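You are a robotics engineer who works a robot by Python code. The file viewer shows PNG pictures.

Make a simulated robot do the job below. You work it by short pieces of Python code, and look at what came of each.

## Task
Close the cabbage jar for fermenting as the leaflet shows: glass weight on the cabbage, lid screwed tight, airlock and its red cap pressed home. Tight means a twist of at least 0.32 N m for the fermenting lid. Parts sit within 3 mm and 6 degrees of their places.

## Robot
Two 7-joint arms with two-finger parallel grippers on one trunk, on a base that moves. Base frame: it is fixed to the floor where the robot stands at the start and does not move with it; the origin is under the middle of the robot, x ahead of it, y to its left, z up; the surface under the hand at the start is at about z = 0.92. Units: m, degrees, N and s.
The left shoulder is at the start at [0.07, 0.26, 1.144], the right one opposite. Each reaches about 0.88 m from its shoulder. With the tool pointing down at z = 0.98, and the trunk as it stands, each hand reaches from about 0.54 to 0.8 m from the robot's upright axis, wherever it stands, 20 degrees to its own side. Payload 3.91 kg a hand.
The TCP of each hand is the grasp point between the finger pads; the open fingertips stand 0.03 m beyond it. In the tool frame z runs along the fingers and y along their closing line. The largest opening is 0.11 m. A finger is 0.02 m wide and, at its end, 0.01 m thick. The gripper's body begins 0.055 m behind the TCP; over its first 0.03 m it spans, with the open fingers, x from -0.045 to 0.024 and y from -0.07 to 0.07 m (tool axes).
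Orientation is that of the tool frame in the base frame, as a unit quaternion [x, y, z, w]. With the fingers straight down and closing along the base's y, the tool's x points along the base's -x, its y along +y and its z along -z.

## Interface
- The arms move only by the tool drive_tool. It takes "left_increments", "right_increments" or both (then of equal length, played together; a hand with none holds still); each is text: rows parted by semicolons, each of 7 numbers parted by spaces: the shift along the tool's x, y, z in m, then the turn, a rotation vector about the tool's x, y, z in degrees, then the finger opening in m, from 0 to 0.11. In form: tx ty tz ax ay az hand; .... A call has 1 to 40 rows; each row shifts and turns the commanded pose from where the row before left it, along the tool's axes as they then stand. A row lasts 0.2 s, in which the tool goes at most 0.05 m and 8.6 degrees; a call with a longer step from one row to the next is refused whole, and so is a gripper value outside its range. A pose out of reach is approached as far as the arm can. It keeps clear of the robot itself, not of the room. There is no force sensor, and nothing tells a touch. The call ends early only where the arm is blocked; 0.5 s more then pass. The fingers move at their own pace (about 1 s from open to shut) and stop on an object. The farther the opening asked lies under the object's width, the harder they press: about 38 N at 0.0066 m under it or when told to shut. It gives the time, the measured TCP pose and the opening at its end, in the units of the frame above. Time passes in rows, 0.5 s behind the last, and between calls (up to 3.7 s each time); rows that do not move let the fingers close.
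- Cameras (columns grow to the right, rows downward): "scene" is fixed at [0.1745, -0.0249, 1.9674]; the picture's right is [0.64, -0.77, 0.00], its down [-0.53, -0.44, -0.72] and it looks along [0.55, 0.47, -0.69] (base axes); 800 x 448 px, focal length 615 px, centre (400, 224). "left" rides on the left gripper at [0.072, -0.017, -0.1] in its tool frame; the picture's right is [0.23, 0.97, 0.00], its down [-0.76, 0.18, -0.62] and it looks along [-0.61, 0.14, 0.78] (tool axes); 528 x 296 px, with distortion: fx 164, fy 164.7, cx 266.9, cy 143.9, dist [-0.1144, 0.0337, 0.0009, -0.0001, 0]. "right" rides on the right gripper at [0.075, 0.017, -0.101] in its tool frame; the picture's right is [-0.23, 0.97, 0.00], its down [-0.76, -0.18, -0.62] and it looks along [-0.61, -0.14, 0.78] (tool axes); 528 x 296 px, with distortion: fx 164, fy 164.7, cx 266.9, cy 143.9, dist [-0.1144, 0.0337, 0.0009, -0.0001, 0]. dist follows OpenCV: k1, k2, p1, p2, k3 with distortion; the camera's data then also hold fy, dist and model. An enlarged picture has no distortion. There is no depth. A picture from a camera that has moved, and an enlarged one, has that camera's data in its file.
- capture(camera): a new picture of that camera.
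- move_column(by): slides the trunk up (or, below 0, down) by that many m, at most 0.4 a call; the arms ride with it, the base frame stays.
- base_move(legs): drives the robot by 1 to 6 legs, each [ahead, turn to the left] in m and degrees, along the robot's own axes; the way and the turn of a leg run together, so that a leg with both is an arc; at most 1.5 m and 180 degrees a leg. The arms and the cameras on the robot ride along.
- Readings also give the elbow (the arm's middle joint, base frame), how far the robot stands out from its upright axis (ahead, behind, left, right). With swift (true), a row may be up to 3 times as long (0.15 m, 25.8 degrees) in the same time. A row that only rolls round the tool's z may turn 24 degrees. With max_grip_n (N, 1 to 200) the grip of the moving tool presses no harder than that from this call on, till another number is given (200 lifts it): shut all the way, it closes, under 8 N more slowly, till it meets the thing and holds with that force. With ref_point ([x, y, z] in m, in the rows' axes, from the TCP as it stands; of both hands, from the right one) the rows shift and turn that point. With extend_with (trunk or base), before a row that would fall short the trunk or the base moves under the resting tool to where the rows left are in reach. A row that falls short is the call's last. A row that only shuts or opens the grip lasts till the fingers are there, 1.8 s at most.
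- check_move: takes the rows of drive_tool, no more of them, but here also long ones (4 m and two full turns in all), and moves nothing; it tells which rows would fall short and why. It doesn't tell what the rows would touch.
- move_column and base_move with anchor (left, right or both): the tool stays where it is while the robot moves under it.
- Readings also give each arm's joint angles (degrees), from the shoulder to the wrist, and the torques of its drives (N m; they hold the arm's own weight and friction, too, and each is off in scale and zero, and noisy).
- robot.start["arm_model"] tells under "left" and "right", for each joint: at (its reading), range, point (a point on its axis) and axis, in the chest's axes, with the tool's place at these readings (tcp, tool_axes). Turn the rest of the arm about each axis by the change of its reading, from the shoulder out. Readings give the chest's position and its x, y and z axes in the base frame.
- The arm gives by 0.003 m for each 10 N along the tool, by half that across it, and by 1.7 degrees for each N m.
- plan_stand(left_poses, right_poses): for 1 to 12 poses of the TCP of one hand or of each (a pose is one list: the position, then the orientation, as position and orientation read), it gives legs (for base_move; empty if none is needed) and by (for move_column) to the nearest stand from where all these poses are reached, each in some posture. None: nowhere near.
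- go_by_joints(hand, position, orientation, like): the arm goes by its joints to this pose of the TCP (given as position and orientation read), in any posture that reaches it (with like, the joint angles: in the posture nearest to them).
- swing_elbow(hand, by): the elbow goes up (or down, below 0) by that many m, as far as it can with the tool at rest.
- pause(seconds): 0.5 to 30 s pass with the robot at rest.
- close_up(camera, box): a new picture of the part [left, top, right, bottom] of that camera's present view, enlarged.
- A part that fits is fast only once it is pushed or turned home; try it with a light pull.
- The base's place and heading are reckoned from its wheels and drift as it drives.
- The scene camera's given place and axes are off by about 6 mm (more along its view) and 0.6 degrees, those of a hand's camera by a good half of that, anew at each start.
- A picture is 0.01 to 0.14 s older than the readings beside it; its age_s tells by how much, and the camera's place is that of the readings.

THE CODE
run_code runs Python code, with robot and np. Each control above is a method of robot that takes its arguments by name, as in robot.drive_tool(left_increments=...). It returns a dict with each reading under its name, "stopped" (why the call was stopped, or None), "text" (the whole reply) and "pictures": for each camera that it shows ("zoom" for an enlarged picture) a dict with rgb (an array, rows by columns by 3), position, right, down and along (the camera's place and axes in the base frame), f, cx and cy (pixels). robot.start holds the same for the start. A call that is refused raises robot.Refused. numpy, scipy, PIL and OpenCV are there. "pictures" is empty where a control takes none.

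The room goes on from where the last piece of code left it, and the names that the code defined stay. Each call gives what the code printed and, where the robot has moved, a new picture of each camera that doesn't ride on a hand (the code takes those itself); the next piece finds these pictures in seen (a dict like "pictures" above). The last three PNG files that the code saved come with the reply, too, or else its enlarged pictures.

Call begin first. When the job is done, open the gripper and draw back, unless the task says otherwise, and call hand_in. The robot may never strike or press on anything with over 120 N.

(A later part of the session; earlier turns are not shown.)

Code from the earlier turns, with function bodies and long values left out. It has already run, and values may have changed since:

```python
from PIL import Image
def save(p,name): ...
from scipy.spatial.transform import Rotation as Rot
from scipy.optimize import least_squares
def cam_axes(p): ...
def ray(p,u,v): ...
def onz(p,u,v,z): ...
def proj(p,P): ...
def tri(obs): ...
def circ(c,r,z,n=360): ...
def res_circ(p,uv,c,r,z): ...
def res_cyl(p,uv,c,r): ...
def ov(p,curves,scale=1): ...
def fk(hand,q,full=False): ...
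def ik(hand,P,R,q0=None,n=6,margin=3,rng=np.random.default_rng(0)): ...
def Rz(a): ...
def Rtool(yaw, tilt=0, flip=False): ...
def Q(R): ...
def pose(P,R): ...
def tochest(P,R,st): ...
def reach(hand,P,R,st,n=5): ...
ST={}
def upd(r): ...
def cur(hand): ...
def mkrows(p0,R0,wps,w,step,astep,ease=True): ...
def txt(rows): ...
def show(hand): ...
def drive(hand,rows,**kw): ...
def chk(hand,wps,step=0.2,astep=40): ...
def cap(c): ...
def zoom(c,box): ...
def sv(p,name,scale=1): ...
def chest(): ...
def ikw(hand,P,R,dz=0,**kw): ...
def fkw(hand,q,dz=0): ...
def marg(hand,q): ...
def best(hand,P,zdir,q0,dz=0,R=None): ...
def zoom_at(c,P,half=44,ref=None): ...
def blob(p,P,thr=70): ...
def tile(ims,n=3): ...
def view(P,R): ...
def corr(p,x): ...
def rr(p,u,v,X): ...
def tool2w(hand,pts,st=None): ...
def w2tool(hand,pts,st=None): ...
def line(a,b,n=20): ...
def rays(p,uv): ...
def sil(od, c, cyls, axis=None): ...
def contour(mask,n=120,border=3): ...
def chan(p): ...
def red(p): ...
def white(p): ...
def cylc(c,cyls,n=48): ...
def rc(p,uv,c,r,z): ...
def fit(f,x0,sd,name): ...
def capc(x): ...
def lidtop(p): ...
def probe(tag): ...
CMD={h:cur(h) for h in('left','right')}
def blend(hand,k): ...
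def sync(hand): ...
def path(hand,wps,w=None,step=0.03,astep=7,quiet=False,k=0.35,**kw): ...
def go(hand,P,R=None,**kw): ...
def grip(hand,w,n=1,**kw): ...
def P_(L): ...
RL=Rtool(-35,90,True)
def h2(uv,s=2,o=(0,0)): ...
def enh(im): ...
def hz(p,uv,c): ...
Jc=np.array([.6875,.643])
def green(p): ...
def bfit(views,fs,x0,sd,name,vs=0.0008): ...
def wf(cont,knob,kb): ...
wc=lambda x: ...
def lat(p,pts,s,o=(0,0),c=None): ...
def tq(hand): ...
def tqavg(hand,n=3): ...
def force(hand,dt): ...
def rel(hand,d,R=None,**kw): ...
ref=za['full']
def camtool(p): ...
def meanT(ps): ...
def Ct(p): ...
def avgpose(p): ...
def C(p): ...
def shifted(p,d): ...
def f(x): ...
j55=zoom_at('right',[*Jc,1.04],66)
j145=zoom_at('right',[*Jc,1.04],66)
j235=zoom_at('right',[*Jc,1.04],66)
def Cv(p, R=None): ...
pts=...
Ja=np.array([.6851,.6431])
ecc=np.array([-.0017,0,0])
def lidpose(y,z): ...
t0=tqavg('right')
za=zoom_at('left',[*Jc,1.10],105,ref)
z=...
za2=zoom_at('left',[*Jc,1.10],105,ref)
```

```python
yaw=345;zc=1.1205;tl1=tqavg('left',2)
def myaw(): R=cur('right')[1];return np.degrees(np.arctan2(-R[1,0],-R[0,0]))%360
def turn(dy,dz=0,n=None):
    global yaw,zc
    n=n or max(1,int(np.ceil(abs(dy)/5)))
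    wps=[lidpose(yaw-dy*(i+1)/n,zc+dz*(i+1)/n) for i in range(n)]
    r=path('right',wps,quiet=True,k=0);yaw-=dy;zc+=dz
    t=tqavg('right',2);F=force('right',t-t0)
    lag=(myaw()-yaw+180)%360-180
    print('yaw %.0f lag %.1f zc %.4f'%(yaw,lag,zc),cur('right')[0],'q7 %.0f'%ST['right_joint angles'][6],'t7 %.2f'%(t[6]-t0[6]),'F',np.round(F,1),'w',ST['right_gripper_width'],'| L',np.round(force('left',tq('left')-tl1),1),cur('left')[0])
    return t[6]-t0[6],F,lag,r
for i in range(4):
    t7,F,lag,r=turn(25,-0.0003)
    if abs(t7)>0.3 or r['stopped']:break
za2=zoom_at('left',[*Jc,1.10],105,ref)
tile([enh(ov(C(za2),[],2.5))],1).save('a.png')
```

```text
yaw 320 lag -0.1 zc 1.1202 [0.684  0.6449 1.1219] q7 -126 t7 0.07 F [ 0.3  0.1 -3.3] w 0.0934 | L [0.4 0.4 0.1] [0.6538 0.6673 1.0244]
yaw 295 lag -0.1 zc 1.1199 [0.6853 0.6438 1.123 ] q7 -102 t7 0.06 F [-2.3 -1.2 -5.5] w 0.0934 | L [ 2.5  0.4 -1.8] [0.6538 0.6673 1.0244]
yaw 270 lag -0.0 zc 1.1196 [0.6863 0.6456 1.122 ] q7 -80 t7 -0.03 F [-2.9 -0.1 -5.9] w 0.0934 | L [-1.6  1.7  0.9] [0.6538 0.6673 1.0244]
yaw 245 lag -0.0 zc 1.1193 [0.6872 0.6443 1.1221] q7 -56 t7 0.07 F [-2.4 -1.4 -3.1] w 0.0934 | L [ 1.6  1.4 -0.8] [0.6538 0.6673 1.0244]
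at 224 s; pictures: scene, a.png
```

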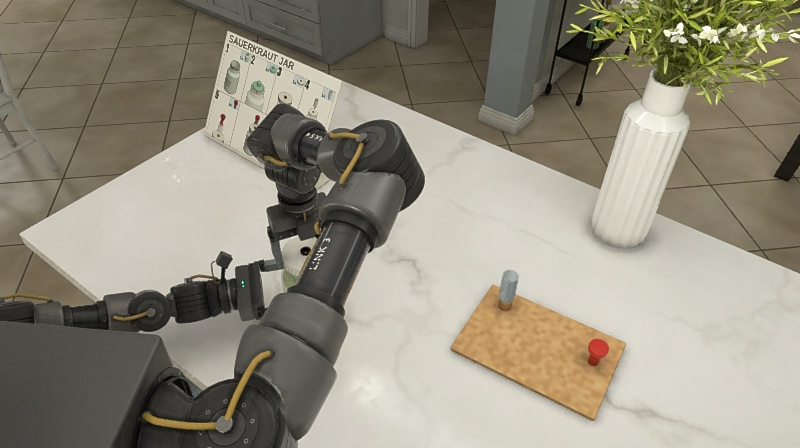

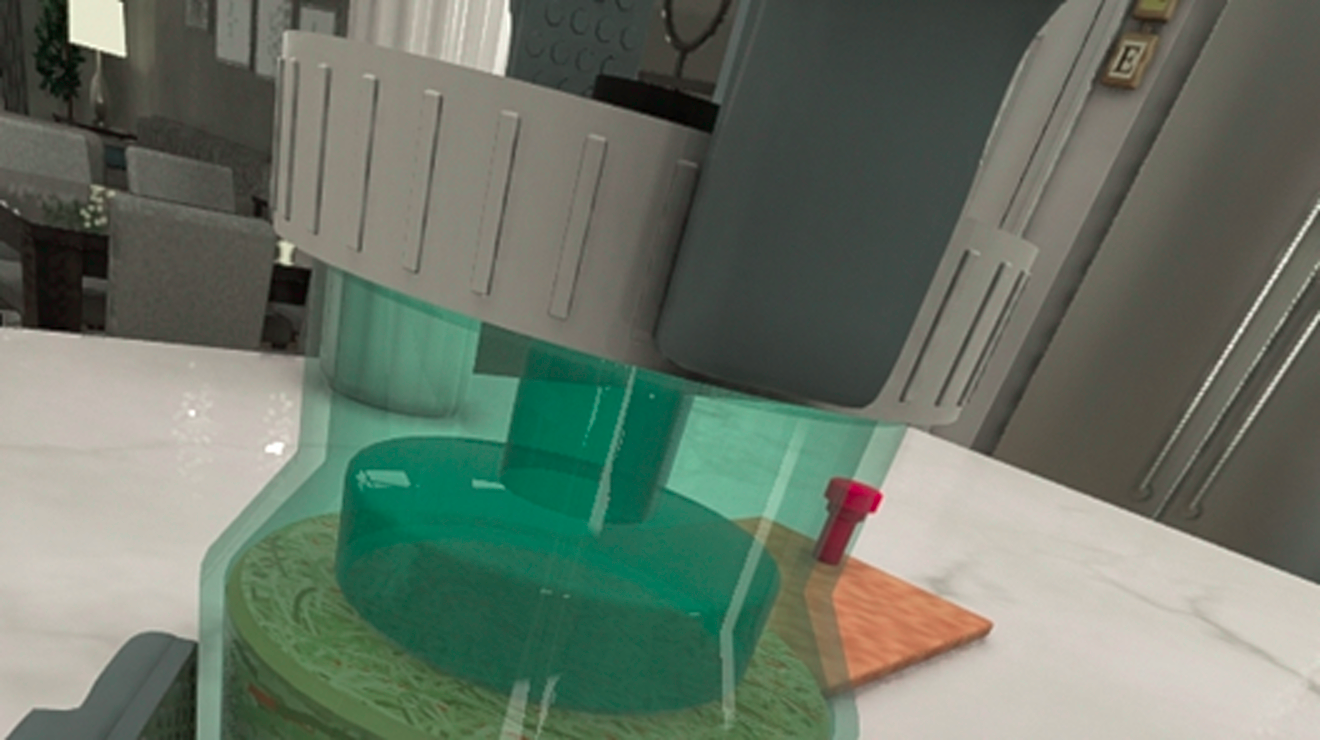

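```python
for i in range(10):
    t7,F,lag,r=turn(20,-0.00025)
    if abs(t7)>0.28 or abs(lag)>1.2 or r['stopped'] or ST['right_joint angles'][6]>145:break
za2=zoom_at('left',[*Jc,1.10],105,ref)
tile([enh(ov(C(za2),[],2.5))],1).save('a.png')
```

```text
yaw 225 lag 0.0 zc 1.1191 [0.6876 0.6438 1.1218] q7 -36 t7 0.04 F [-4.8 -2.  -5.4] w 0.0934 | L [0.9 2.1 0.3] [0.6537 0.6673 1.0244]
yaw 205 lag -0.3 zc 1.1188 [0.6881 0.6442 1.1208] q7 -15 t7 0.00 F [-3.6  0.8 -4.3] w 0.0934 | L [ 2.1 -0.2 -0.7] [0.6537 0.6673 1.0244]
yaw 185 lag -0.1 zc 1.1185 [0.6877 0.6434 1.1215] q7 5 t7 0.04 F [-3.7  0.6 -5.6] w 0.0934 | L [ 1.  -0.  -0.1] [0.6537 0.6673 1.0244]
yaw 165 lag -0.2 zc 1.1183 [0.687  0.6424 1.12  ] q7 24 t7 0.07 F [-3.5  0.8 -5.4] w 0.0934 | L [0.6 1.  0.2] [0.6537 0.6673 1.0244]
yaw 145 lag -0.0 zc 1.1180 [0.6867 0.6419 1.1197] q7 44 t7 0.07 F [-2.   1.9 -5.5] w 0.0934 | L [ 0.8 -0.   0.5] [0.6536 0.6673 1.0244]
yaw 125 lag 0.1 zc 1.1178 [0.6873 0.6407 1.1203] q7 64 t7 0.05 F [-1.3  1.5 -4.7] w 0.0934 | L [0.1 0.1 0.4] [0.6536 0.6673 1.0244]
yaw 105 lag -0.2 zc 1.1175 [0.6865 0.6411 1.1193] q7 85 t7 0.06 F [-1.3  2.2 -5.1] w 0.0934 | L [ 1.  -0.9  0.5] [0.6536 0.6673 1.0244]
yaw 85 lag 0.2 zc 1.1173 [0.6862 0.6412 1.1182] q7 105 t7 0.08 F [ 0.   0.8 -5. ] w 0.0934 | L [-0.3  0.4  0.8] [0.6536 0.6673 1.0244]
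yaw 65 lag 0.1 zc 1.1170 [0.6851 0.6433 1.119 ] q7 124 t7 0.05 F [ 1.3  2.  -6.6] w 0.0934 | L [-1.3 -0.6  1.3] [0.6536 0.6673 1.0244]
yaw 45 lag -0.3 zc 1.1168 [0.6843 0.6418 1.1184] q7 144 t7 0.02 F [ 0.4  0.8 -6.5] w 0.0934 | L [-1.1  0.3  1.5] [0.6536 0.6673 1.0245]
at 240 s; pictures: scene, a.png
```

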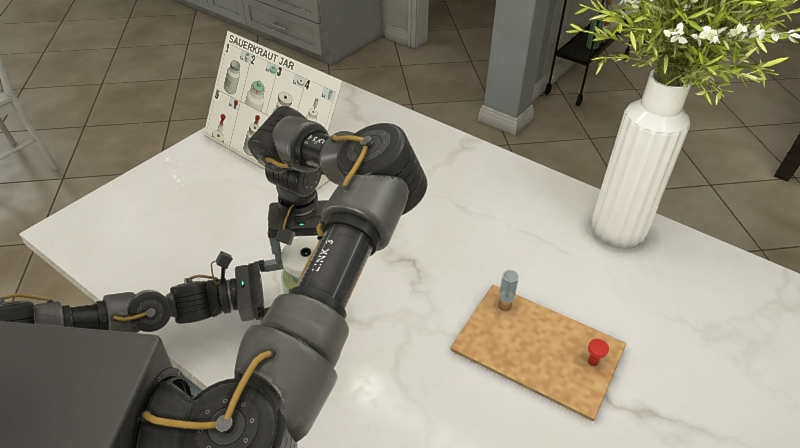

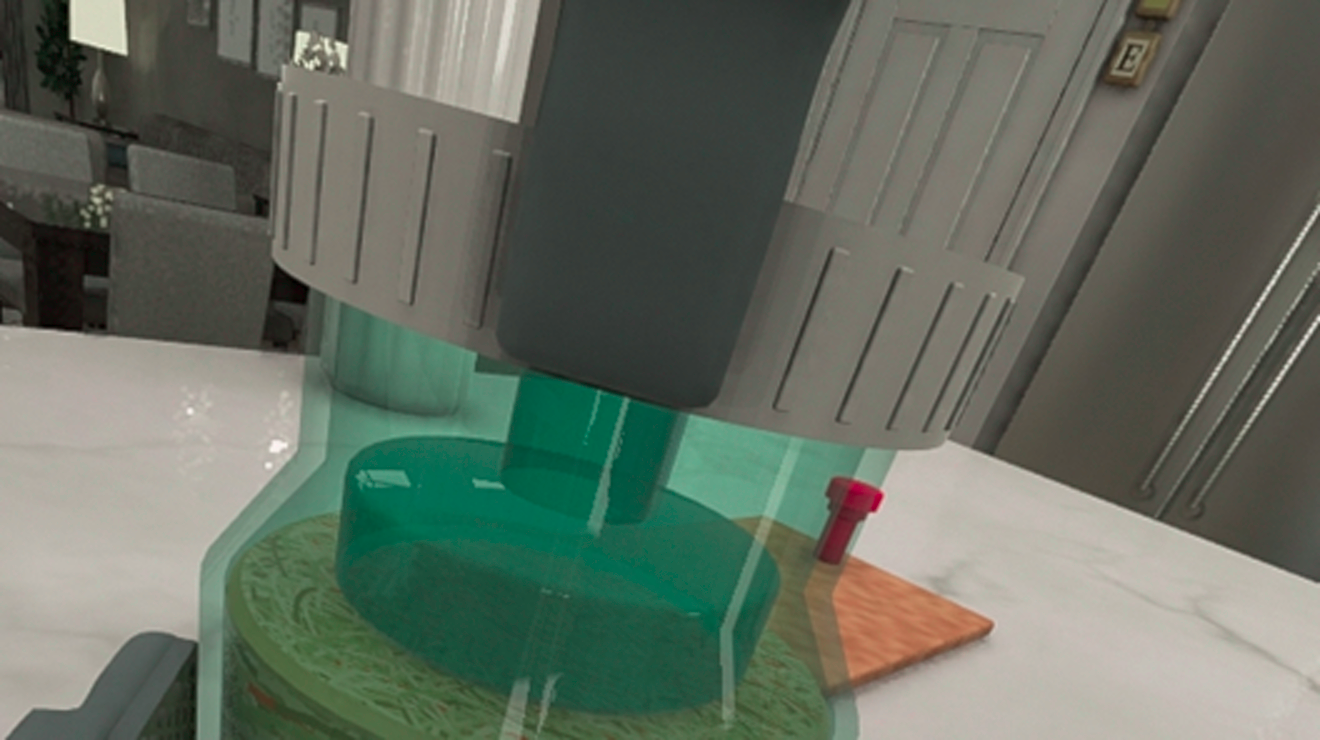

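```python
zc+=0.0015;path('right',[lidpose(yaw,zc)],quiet=True,k=0)
grip('right',0.11,2)
ecc=np.zeros(3);Ja=Ja+[.0004,-.0001]
path('right',[lidpose(y,zc) for y in (45,130,215,300)],quiet=True,k=0,astep=8);yaw=300
t0=tqavg('right',3);show('right')
grip('right',0.0,max_grip_n=20);upd(robot.pause(seconds=.5))
zc-=0.001
for i in range(16):
    t7,F,lag,r=turn(15,-0.0002)
    if abs(t7)>0.2 or abs(lag)>1.0 or r['stopped'] or ST['right_joint angles'][6]>145:break
za2=zoom_at('left',[*Jc,1.10],105,ref)
tile([enh(ov(C(za2),[],2.5))],1).save('a.png')
```

```text
right width 0.1101
right p [0.6868 0.643  1.1167] z [ 0.0065  0.0032 -1.    ] y [0.8651 0.5015 0.0072] w 0.1101 
   q [109.8, 16.8, -127.1, 87.2, -59.6, 20.1, -105.4] tq [21.14, -0.69, 6.06, -4.98, -0.08, 0.22, -0.1] elbow [0.6451, 0.4254, 1.4769]
right width 0.0932
yaw 285 lag -0.0 zc 1.1171 [0.6864 0.6429 1.1164] q7 -91 t7 0.02 F [ 0.   0.7 -2.5] w 0.0931 | L [ 1.4  0.6 -0.6] [0.6537 0.6673 1.0244]
yaw 270 lag 0.2 zc 1.1169 [0.6864 0.6429 1.1162] q7 -78 t7 0.09 F [-0.3 -0.2 -4.3] w 0.0931 | L [-0.1  0.9  0.1] [0.6537 0.6673 1.0244]
yaw 255 lag 0.0 zc 1.1167 [0.6855 0.6427 1.1155] q7 -64 t7 -0.00 F [ 1.3  2.3 -4.4] w 0.0931 | L [-0.1 -0.2  0.8] [0.6536 0.6673 1.0244]
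yaw 240 lag 0.0 zc 1.1165 [0.6856 0.6426 1.1153] q7 -50 t7 -0.00 F [ 2.1  1.7 -1.7] w 0.0931 | L [ 1.3 -0.1  0.3] [0.6537 0.6674 1.0244]
yaw 225 lag 0.0 zc 1.1163 [0.6856 0.6427 1.1151] q7 -36 t7 -0.03 F [ 1.8  2.2 -2.4] w 0.0931 | L [-1.1  0.6  1.2] [0.6537 0.6674 1.0244]
yaw 210 lag 0.0 zc 1.1161 [0.6857 0.6429 1.1144] q7 -20 t7 -0.01 F [-0.7  0.4 -2. ] w 0.0931 | L [ 1.7  0.2 -0.4] [0.6537 0.6674 1.0244]
yaw 195 lag 0.2 zc 1.1159 [0.6857 0.6429 1.1141] q7 -5 t7 -0.01 F [ 2.3  2.  -2.2] w 0.0931 | L [-0.4  0.4  0.7] [0.6537 0.6674 1.0244]
yaw 180 lag 0.1 zc 1.1157 [0.6857 0.6429 1.1139] q7 9 t7 0.10 F [ 1.9  1.5 -2.6] w 0.0931 | L [ 0.1  0.3 -0.1] [0.6537 0.6674 1.0244]
yaw 165 lag 0.4 zc 1.1155 [0.6858 0.6437 1.1146] q7 24 t7 0.33 F [ 1.3  1.8 -3.4] w 0.0931 | L [-1.1  0.4  0.9] [0.6537 0.6675 1.0244]
at 265 s; pictures: scene, a.png
```

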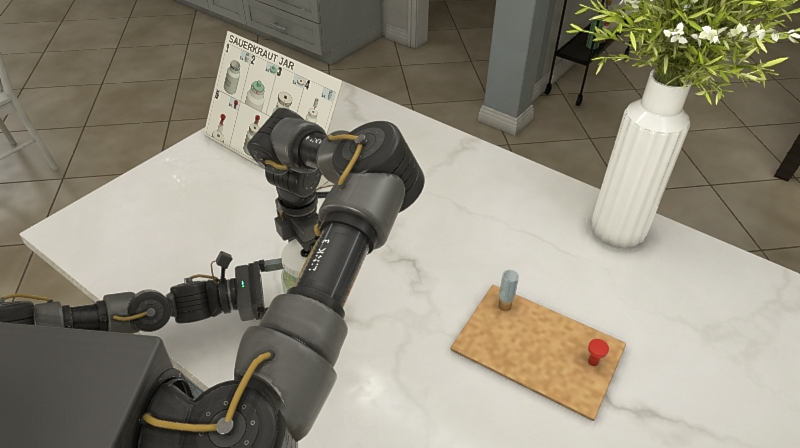

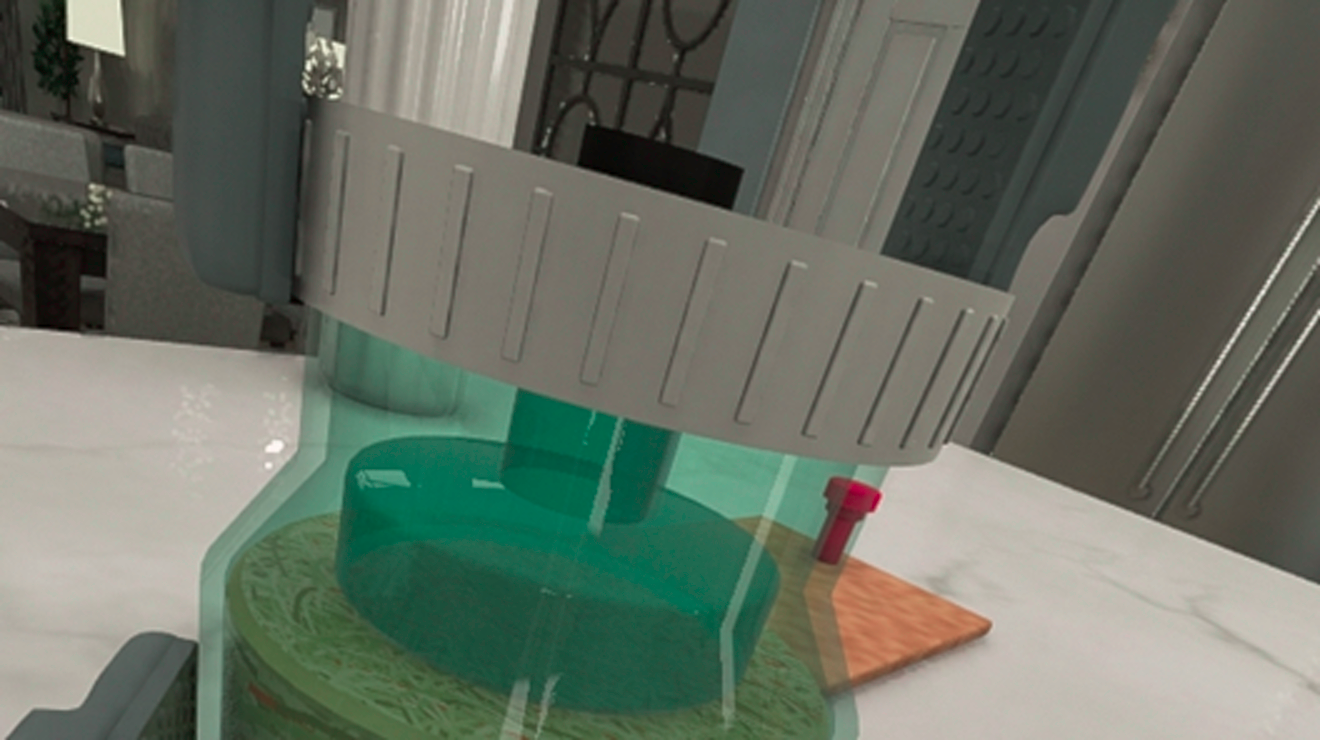

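```python
zprev=za2
for i in range(10):
    t7,F,lag,r=turn(3,0)
    if abs(t7)>0.58 or abs(lag)>2.5 or r['stopped']:break
print('avg',tqavg('right',5)-t0,'left',tqavg('left',3)-tl1)
za2=zoom_at('left',[*Jc,1.10],105,ref)
tile([enh(ov(C(za2),[],2.5))],1).save('a.png')
```

```text
yaw 162 lag 0.6 zc 1.1155 [0.6858 0.6436 1.1145] q7 27 t7 0.40 F [ 1.1  2.2 -4.2] w 0.0931 | L [-1.5  0.1  0.6] [0.6537 0.6675 1.0244]
yaw 159 lag 1.1 zc 1.1155 [0.6858 0.6437 1.1145] q7 29 t7 0.42 F [ 1.3  1.3 -2.7] w 0.0931 | L [-0.7 -0.2  0.3] [0.6537 0.6676 1.0244]
yaw 156 lag 0.9 zc 1.1155 [0.6859 0.6437 1.1145] q7 32 t7 0.40 F [ 1.7  1.6 -2. ] w 0.0931 | L [-0.3 -0.2  0.5] [0.6537 0.6676 1.0244]
yaw 153 lag 1.3 zc 1.1155 [0.6857 0.6437 1.1143] q7 35 t7 0.55 F [-0.1  0.9 -3.7] w 0.0931 | L [-0.3  0.7  0.7] [0.6537 0.6676 1.0244]
yaw 150 lag 1.0 zc 1.1155 [0.6862 0.6435 1.1141] q7 38 t7 0.56 F [ 1.   2.1 -4. ] w 0.093 | L [-1.8  0.2  1.1] [0.6537 0.667  1.0232]
yaw 147 lag 0.8 zc 1.1155 [0.6874 0.642  1.1139] q7 41 t7 0.45 F [ 0.7  2.9 -2.1] w 0.0929 | L [-1.  -0.6  1. ] [0.6537 0.667  1.0232]
yaw 144 lag 0.4 zc 1.1155 [0.687  0.6436 1.1139] q7 45 t7 0.26 F [ 0.7  3.2 -1.7] w 0.0917 | L [ 1.6 -1.2  0.2] [0.6537 0.667  1.0232]
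yaw 141 lag 1.1 zc 1.1155 [0.6873 0.6434 1.1133] q7 47 t7 0.40 F [-0.1  1.6 -1.1] w 0.0911 | L [ 1.1 -0.4  0.1] [0.6537 0.667  1.0232]
yaw 138 lag 1.7 zc 1.1155 [0.6872 0.6434 1.1132] q7 50 t7 0.77 F [0.8 0.1 0.7] w 0.091 | L [ 1.1  0.4 -0.3] [0.6537 0.6672 1.0232]
avg [ 0.166   0.4813  0.528  -0.2993  0.032  -0.1613  0.752 ] left [-0.3817 -0.225  -0.1817 -0.555   0.0717 -0.2933  0.0267]
at 278 s; pictures: scene, a.png
```

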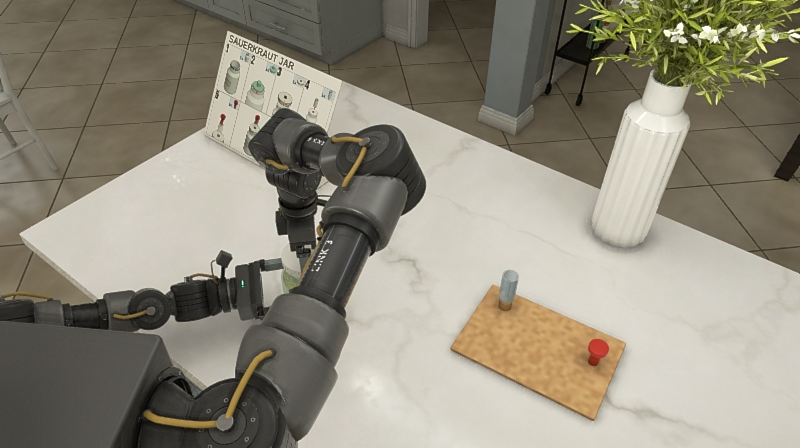

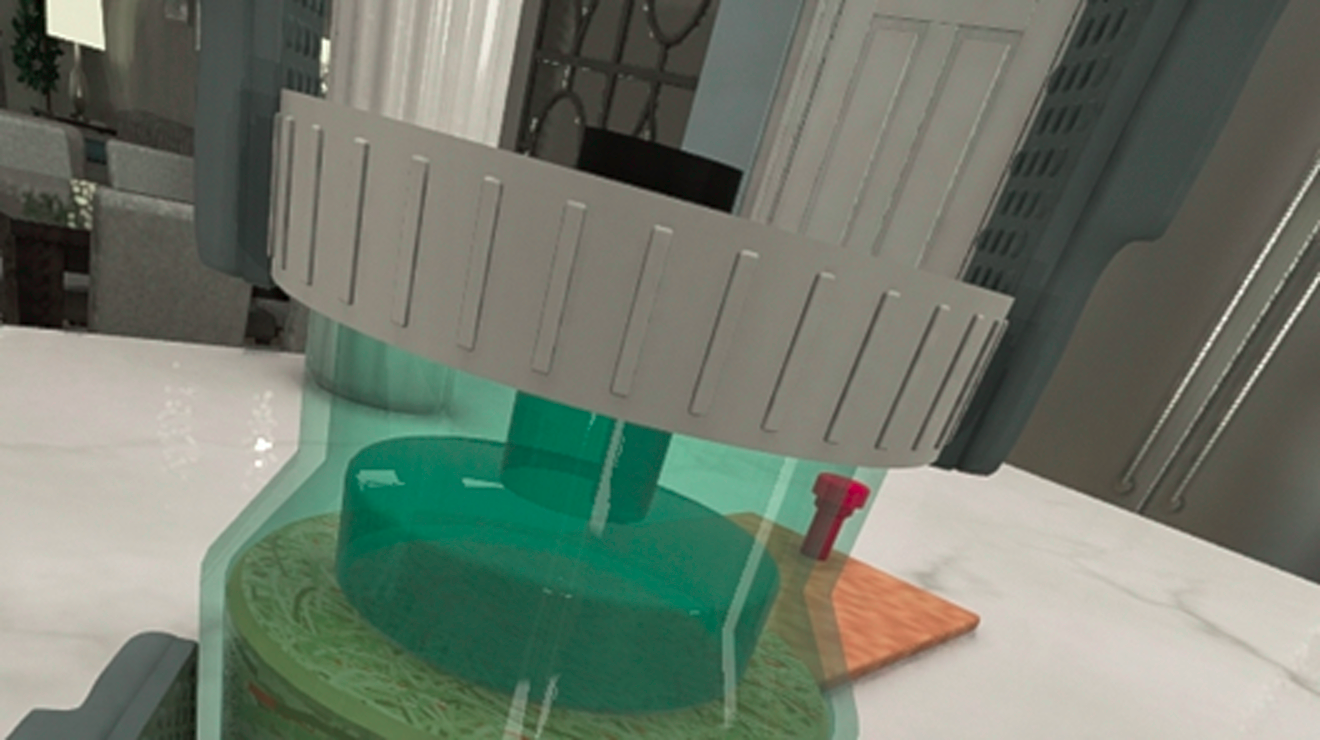

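```python
turn(-1.2,0)
grip('right',0.11,2)
go('right',[*Ja,1.17],step=.012,k=0);upd(robot.pause(seconds=.5))
GV=[zoom_at('right',[*Ja,1.103],60)]
za3=zoom_at('left',[*Jc,1.10],105,ref)
for y in (235,300):
    go('right',[*Ja,1.17],Rtool(y),quiet=True,k=0.2);upd(robot.pause(seconds=.5));GV.append(zoom_at('right',[*Ja,1.103],60))
go('right',[*Ja,1.17],Rtool(200),quiet=True,k=0.2);upd(robot.pause(seconds=.5));GV.append(zoom_at('right',[*Ja,1.103],60))
ob=[(C(p),*blob(p,[*Ja,1.103],60)[1]) for p in GV];GJ,e=tri(ob);print(GJ,np.array(e)*1000)
tile([enh(ov(C(za3),[],2)),ov(C(GV[0]),[circ(GJ,.0466,GJ[2]-.002,60)],2)],1).save('a.png')
```

```text
yaw 139 lag 0.2 zc 1.1155 [0.6872 0.6434 1.1132] q7 50 t7 0.29 F [0.6 0.5 0.7] w 0.0909 | L [ 2.2 -0.2 -1. ] [0.6538 0.6672 1.0232]
right width 0.1101
right p [0.6854 0.6433 1.1683] z [ 0.0005 -0.0044 -1.    ] y [-0.6494 -0.7605  0.0031] w 0.1101 
   q [110.6, 18.9, -116.9, 85.6, -71.8, 20.8, 50.9] tq [21.24, -1.21, 6.66, -4.97, -0.12, 0.31, -0.18] elbow [0.6438, 0.4098, 1.4875]
   err mm [-0.1  0.3 -1.7] deg 0.40
[0.686  0.6437 1.1049] [0.0848 0.1543 0.1056 0.2119]
at 292 s; pictures: scene, a.png
```

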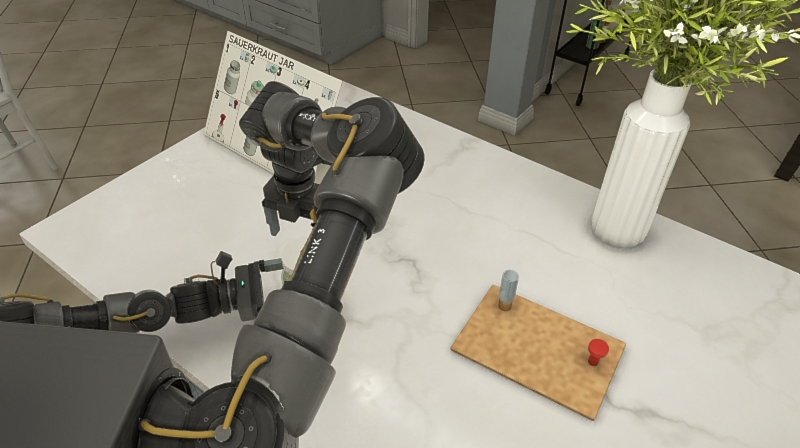

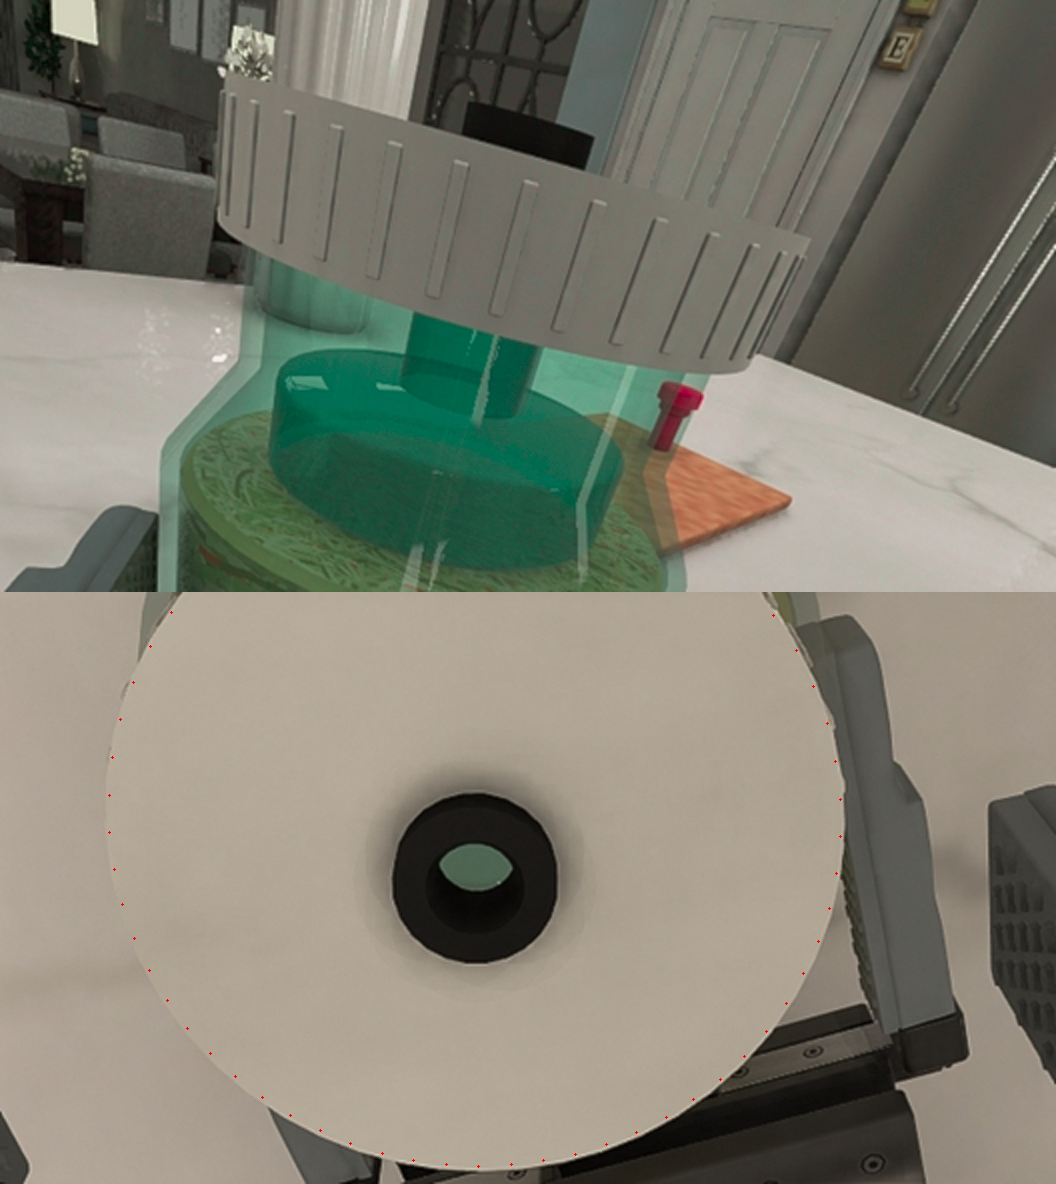

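```python
grip('left',0.11,2)
go('left',CMD['left'][0]-0.055*RL[:,2],RL,step=.01,quiet=True)
go('left',np.r_[Ja,1.065]-0.10*RL[:,2],RL,step=.02)
q0=ST['right_joint angles']
for tilt in (25,35,45):
  for fl in (False,True):
    print('tilt',tilt,'flip',fl)
    for nm,P,y in [('air',[.9636,.346,1.0],10),('airup',[.9636,.346,1.06],10),('cap',[.961,.134,.99],-10),('capup',[.961,.134,1.04],-10),('jar',[*Ja,1.15],55),('jarup',[*Ja,1.27],55)]:
        R=Rtool(y,tilt,fl);q,m,e=best('right',P,R[:,2],[100,55,-125,80,-65,10,-40 if fl else 130],R=R);print('   ',nm,np.round(q),'m %.0f e %.1f'%(m,e))
sv(cap('left'),'a.png',2)
```

```text
left width 0.1098
left p [0.6028 0.7    1.0643] z [ 0.8204 -0.5717  0.    ] y [-0.5717 -0.8204  0.    ] w 0.1098 
   q [45.7, 18.5, -78.8, 86.9, 2.8, 6.7, -131.3] tq [16.09, -0.56, 10.39, 6.22, 1.8, 0.69, -0.02] elbow [0.1712, 0.9462, 1.1175]
   err mm [-0.7848 -0.3576 -0.7   ] deg 0.13
tilt 25 flip False
    air [ 79.  52. -99.  56. -50.  -8. 120.] m 34 e 0.0
    airup [  89.   54. -106.   62.  -54.   -7.  124.] m 30 e 0.0
    cap [ 72.  66. -95.  49. -47.  -5. 121.] m 37 e 0.0
    capup [  83.   69. -101.   55.  -53.   -6.  122.] m 31 e 0.0
    jar [ 108.   32. -114.  108.  -58.  -10.  145.] m 26 e 0.0
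    jarup [ 125.   30. -116.  107.  -60.    5.  148.] m 24 e 0.0
tilt 25 flip True
    air [  80.   52. -102.   57.  -49.   -8.  -59.] m 35 e 0.0
    airup [  90.   54. -107.   62.  -54.   -6.  -56.] m 30 e 0.0
    cap [ 74.  66. -98.  50. -47.  -4. -58.] m 37 e 0.0
    capup [  84.   69. -103.   55.  -52.   -5.  -57.] m 32 e 0.0
    jar [ 109.   31. -115.  108.  -57.  -10.  -35.] m 27 e 0.1
    jarup [ 126.   30. -118.  107.  -58.    6.  -32.] m 26 e 0.0
tilt 35 flip False
    air [ 69.  58. -86.  67. -42. -22. 115.] m 42 e 0.0
    airup [ 81.  60. -95.  73. -48. -21. 122.] m 36 e 0.0
    cap [ 55.  72. -73.  62. -40. -20. 117.] m 44 e 0.0
    capup [ 68.  75. -84.  67. -45. -19. 122.] m 39 e 0.0
    jar [ 96.  38. -98. 114. -63. -26. 141.] m 21 e 0.0
    jarup [ 122.   35. -113.  115.  -58.   -8.  149.] m 23 e 0.0
tilt 35 flip True
    air [ 71.  58. -90.  67. -41. -21. -63.] m 43 e 0.0
    airup [ 83.  60. -98.  73. -47. -20. -57.] m 37 e 0.0
    cap [ 62.  72. -84.  62. -38. -18. -59.] m 46 e 0.0
    capup [ 72.  75. -90.  67. -44. -18. -57.] m 40 e 0.0
    jar [ 105.   36. -112.  115.  -53.  -24.  -36.] m 29 e 0.0
    jarup [ 124.   35. -115.  115.  -56.   -7.  -30.] m 28 e 0.0
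tilt 45 flip False
    air [ 52.  60. -65.  74. -31. -34. 104.] m 53 e 0.0
    airup [ 66.  64. -77.  80. -38. -33. 114.] m 46 e 0.0
    cap [ 31.  72. -47.  70. -28. -31. 109.] m 56 e 0.0
    capup [ 41.  77. -55.  75. -35. -31. 115.] m 49 e 0.0
    jar [  97.   41. -104.  119.  -50.  -37.  137.] m 25 e 0.0
    jarup [ 118.   39. -110.  121.  -55.  -21.  149.] m 23 e 0.0
tilt 45 flip True
    air [ 58.  61. -75.  75. -29. -32. -72.] m 55 e 0.1
    airup [ 70.  65. -84.  80. -37. -32. -64.] m 47 e 0.0
    cap [ 44.  74. -67.  70. -26. -28. -64.] m 58 e 0.0
    capup [ 54.  78. -73.  75. -33. -29. -60.] m 51 e 0.0
    jar [  98.   41. -106.  119.  -49.  -37.  -42.] m 25 e 0.0
    jarup [ 120.   39. -112.  121.  -54.  -21.  -31.] m 23 e 0.0
at 296 s; pictures: scene, a.png
```

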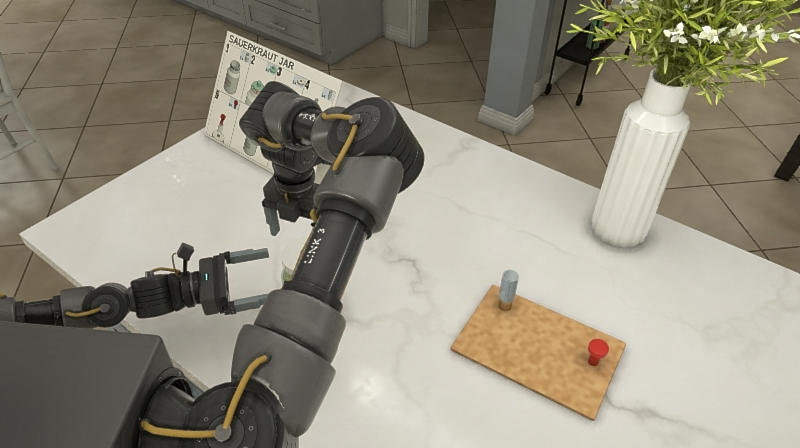

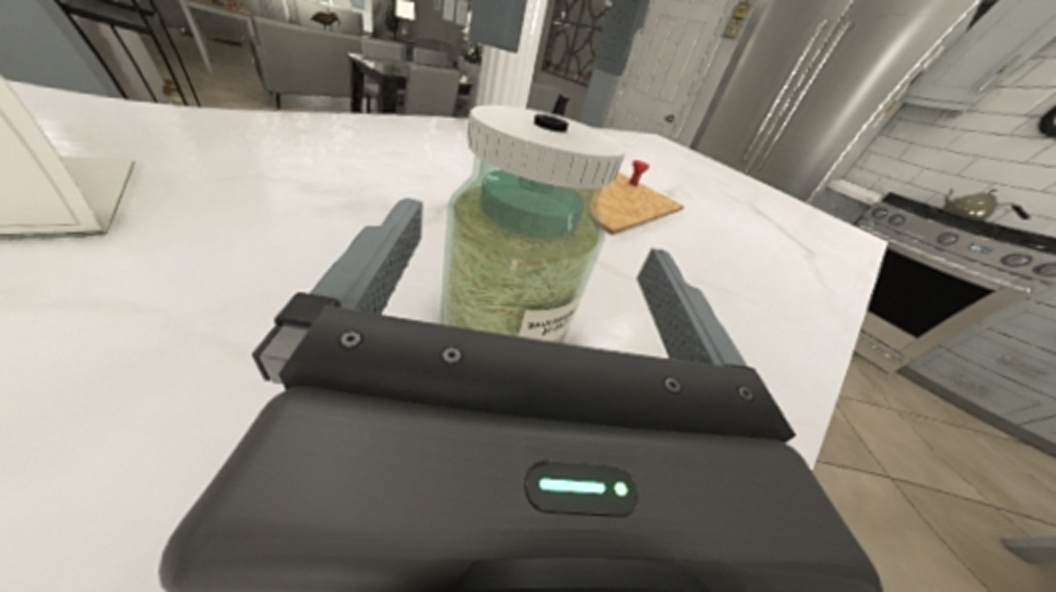

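```python
Ai=np.array([.9636,.3455,1.0]);RA=Rtool(10,30)
wp=[(np.array([*Ja,1.20]),Rtool(200)),(np.array([.75,.53,1.20]),Rtool(120)),(np.array([.82,.44,1.17]),Rtool(40,10)),(Ai-0.085*Rtool(35,30)[:,2],Rtool(35,30))]
r=chk('right',wp)
AW=[]
if 'short' not in r['text']:
    path('right',wp,w=0.075,step=.03,astep=8);upd(robot.pause(seconds=.5));AW.append(zoom_at('right',Ai-[0,0,.02],75))
    go('right',Ai-0.085*Rtool(-20,30)[:,2],Rtool(-20,30),quiet=True);upd(robot.pause(seconds=.5));AW.append(zoom_at('right',Ai-[0,0,.02],75))
    go('right',Ai-0.06*RA[:,2],RA);upd(robot.pause(seconds=.5));AW.append(zoom_at('right',Ai-[0,0,.02],85))
    tile([ov(p,[],2) for p in AW],1).save('a.png')
```

```text
every row is in reach
right p [0.9304 0.3221 1.0701] z [ 0.4079  0.287  -0.8667] y [-0.5747  0.8184  0.0005] w 0.0751 
   q [94.9, 67.0, -114.4, 77.2, -41.6, 0.1, 102.4] tq [15.14, -1.67, 7.13, -3.64, 1.12, -0.03, -0.13] elbow [0.6415, 0.116, 1.3706]
   err mm [ 1.614   0.977  -3.5122] deg 0.12
right p [0.9329 0.3404 1.0503] z [ 0.4949  0.0834 -0.8649] y [-0.1706  0.9853 -0.0026] w 0.0751 
   q [92.3, 60.5, -114.1, 78.3, -46.6, -15.3, 131.8] tq [16.1, -1.05, 6.88, -3.49, 0.73, -0.22, -0.13] elbow [0.657, 0.1529, 1.371]
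   err mm [-1.1558  0.1094 -1.6615] deg 0.26
at 309 s; pictures: scene, a.png
```

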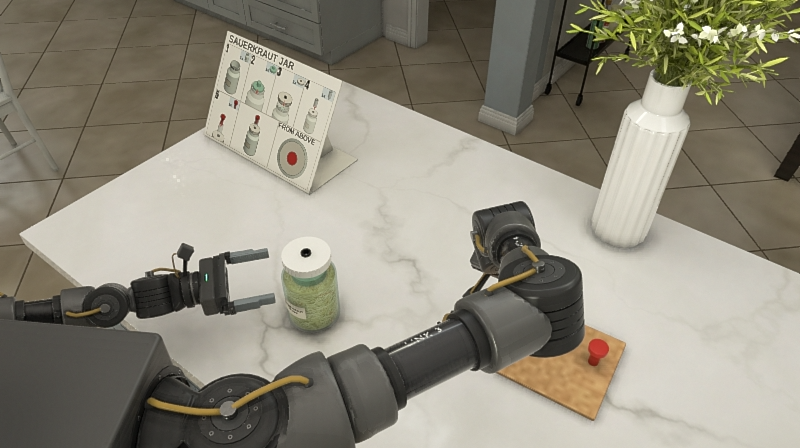

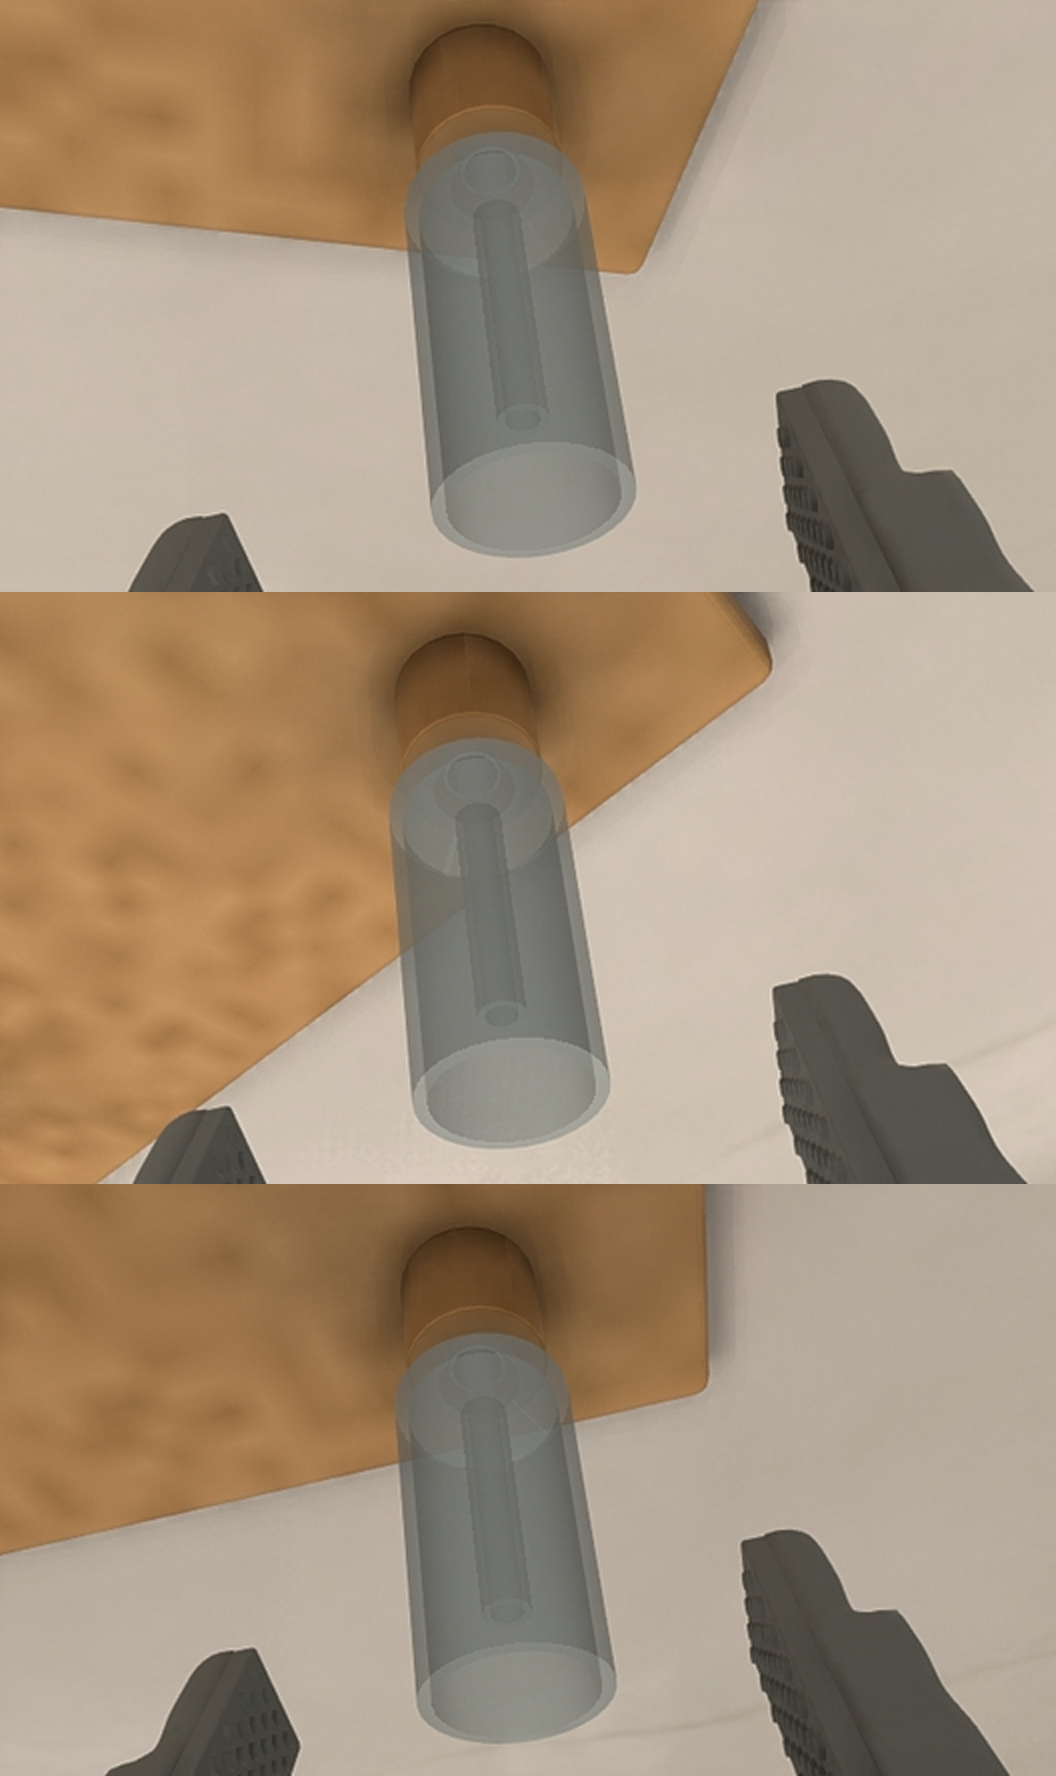

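```python
D=[dict(top=[(430,510),(470,550),(530,556),(600,535),(636,487),(600,447),(540,441),(470,463)],bot=[(500,131),(440,147),(560,150),(405,215),(586,205)],tube=(522,417),sock=[(482,24),(425,48),(538,52)],inn=[(446,507),(620,488)]),
dict(top=[(412,1103),(450,1143),(510,1148),(575,1128),(611,1081),(575,1043),(520,1037),(450,1057)],bot=[(482,737),(425,753),(540,755),(390,820),(566,810)],tube=(501,1014),sock=[(465,632),(408,657),(520,660)],inn=[(427,1101),(595,1082)]),
dict(top=[(417,1703),(455,1738),(515,1743),(580,1724),(616,1679),(580,1647),(525,1643),(450,1664)],bot=[(485,1332),(428,1349),(545,1351),(395,1410),(571,1402)],tube=(507,1611),sock=[(470,1226),(415,1250),(526,1254)],inn=[(432,1700),(600,1681)])]
def af(d,o):
    h=lambda k:h2(d[k],2,(0,o))
    def f(p,x):
        ct=x[:2];cb=x[2:4];r,zt,zb,ztu,rs,zs,ri=x[4:11];cm=cb+(ct-cb)*(ztu-zb)/(zt-zb)
        return np.r_[rc(p,h('top'),ct,r,zt)*.7,rc(p,h('bot'),cb,r,zb)*.7,rr(C(p),*h('tube'),np.r_[cm,ztu]),rc(p,h('sock'),x[11:13],rs,zs)*.7,rc(p,h('inn'),ct,ri,zt)]
    return f
XA,vv=bfit(AW,[af(d,o) for d,o in zip(D,(0,592,1184))],[.9636,.3455,.9636,.3455,.0165,1.025,.958,1.01,.0135,.9305,.014,.9636,.3455],[.004]*4+[.002,.005,.005,.01,.002,.002,.002,.004,.004],'air',vs=.0006)
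print('lean deg',np.degrees((XA[:2]-XA[2:4])/(XA[5]-XA[6])))
tile([ov(C(p),[circ(XA,XA[4],XA[5],40),circ(XA[2:],XA[4],XA[6],40),circ(XA[11:],XA[8],XA[9],40)],1.5) for p in vv],2).save('a.png')
```

```text
air [0.9606 0.344  0.9608 0.344  0.0171 1.0281 0.9633 1.0107 0.0138 0.9315
 0.0144 0.9608 0.3438] cost 11.0 
 off mm [[-0.1, -0.5, -0.2], [0.0, 0.4, -0.4], [0.3, 0.2, 0.4]]
lean deg [-0.13   -0.0009]
at 309 s; pictures: a.png
```

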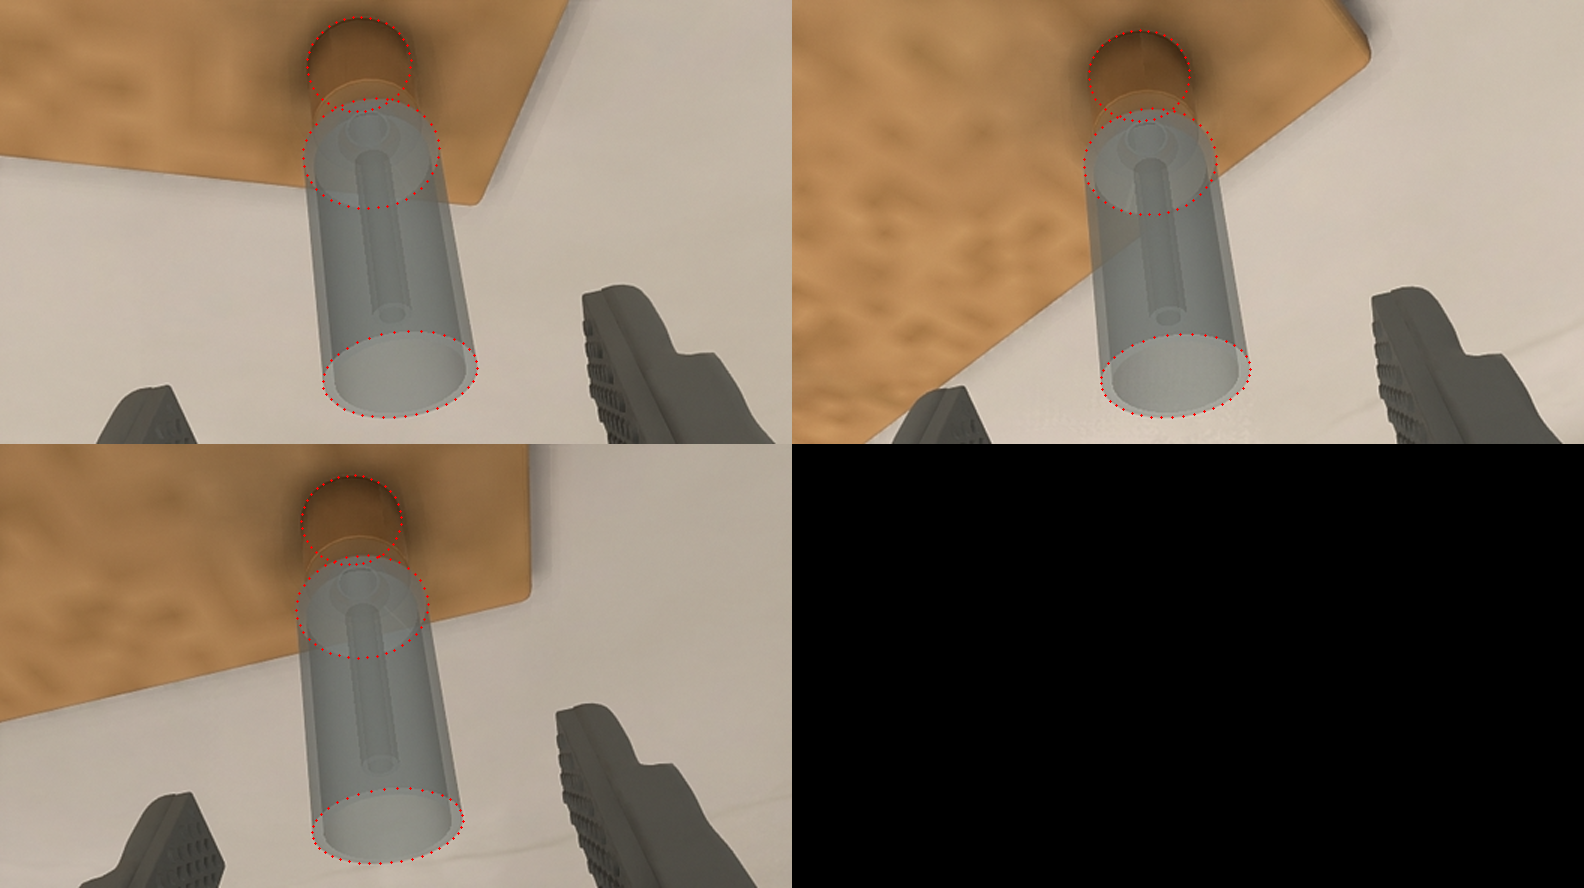

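```python
Ai=np.array([.9607,.344,1.003])
go('right',Ai-0.04*RA[:,2],RA,w=0.06,step=.012,quiet=True)
go('right',Ai,RA,step=.01);upd(robot.pause(seconds=.7))
za=zoom_at('right',Ai-[0,0,.035],90)
cs=[circ(XA,XA[4],z,40) for z in (XA[6],1.0)]
Image.fromarray(ov(C(za),cs,2)).save('a.png')
```

```text
right p [0.9612 0.3435 1.0036] z [ 0.4891  0.0868 -0.8679] y [-0.1716  0.9852  0.0018] w 0.0602 
   q [84.4, 54.8, -113.6, 65.1, -39.5, -10.1, 127.9] tq [17.03, 0.42, 6.21, -3.84, 0.85, -0.2, -0.18] elbow [0.666, 0.1907, 1.3376]
   err mm [ 0.5 -0.5  0.6] deg 0.27
at 312 s; pictures: scene, a.png
```

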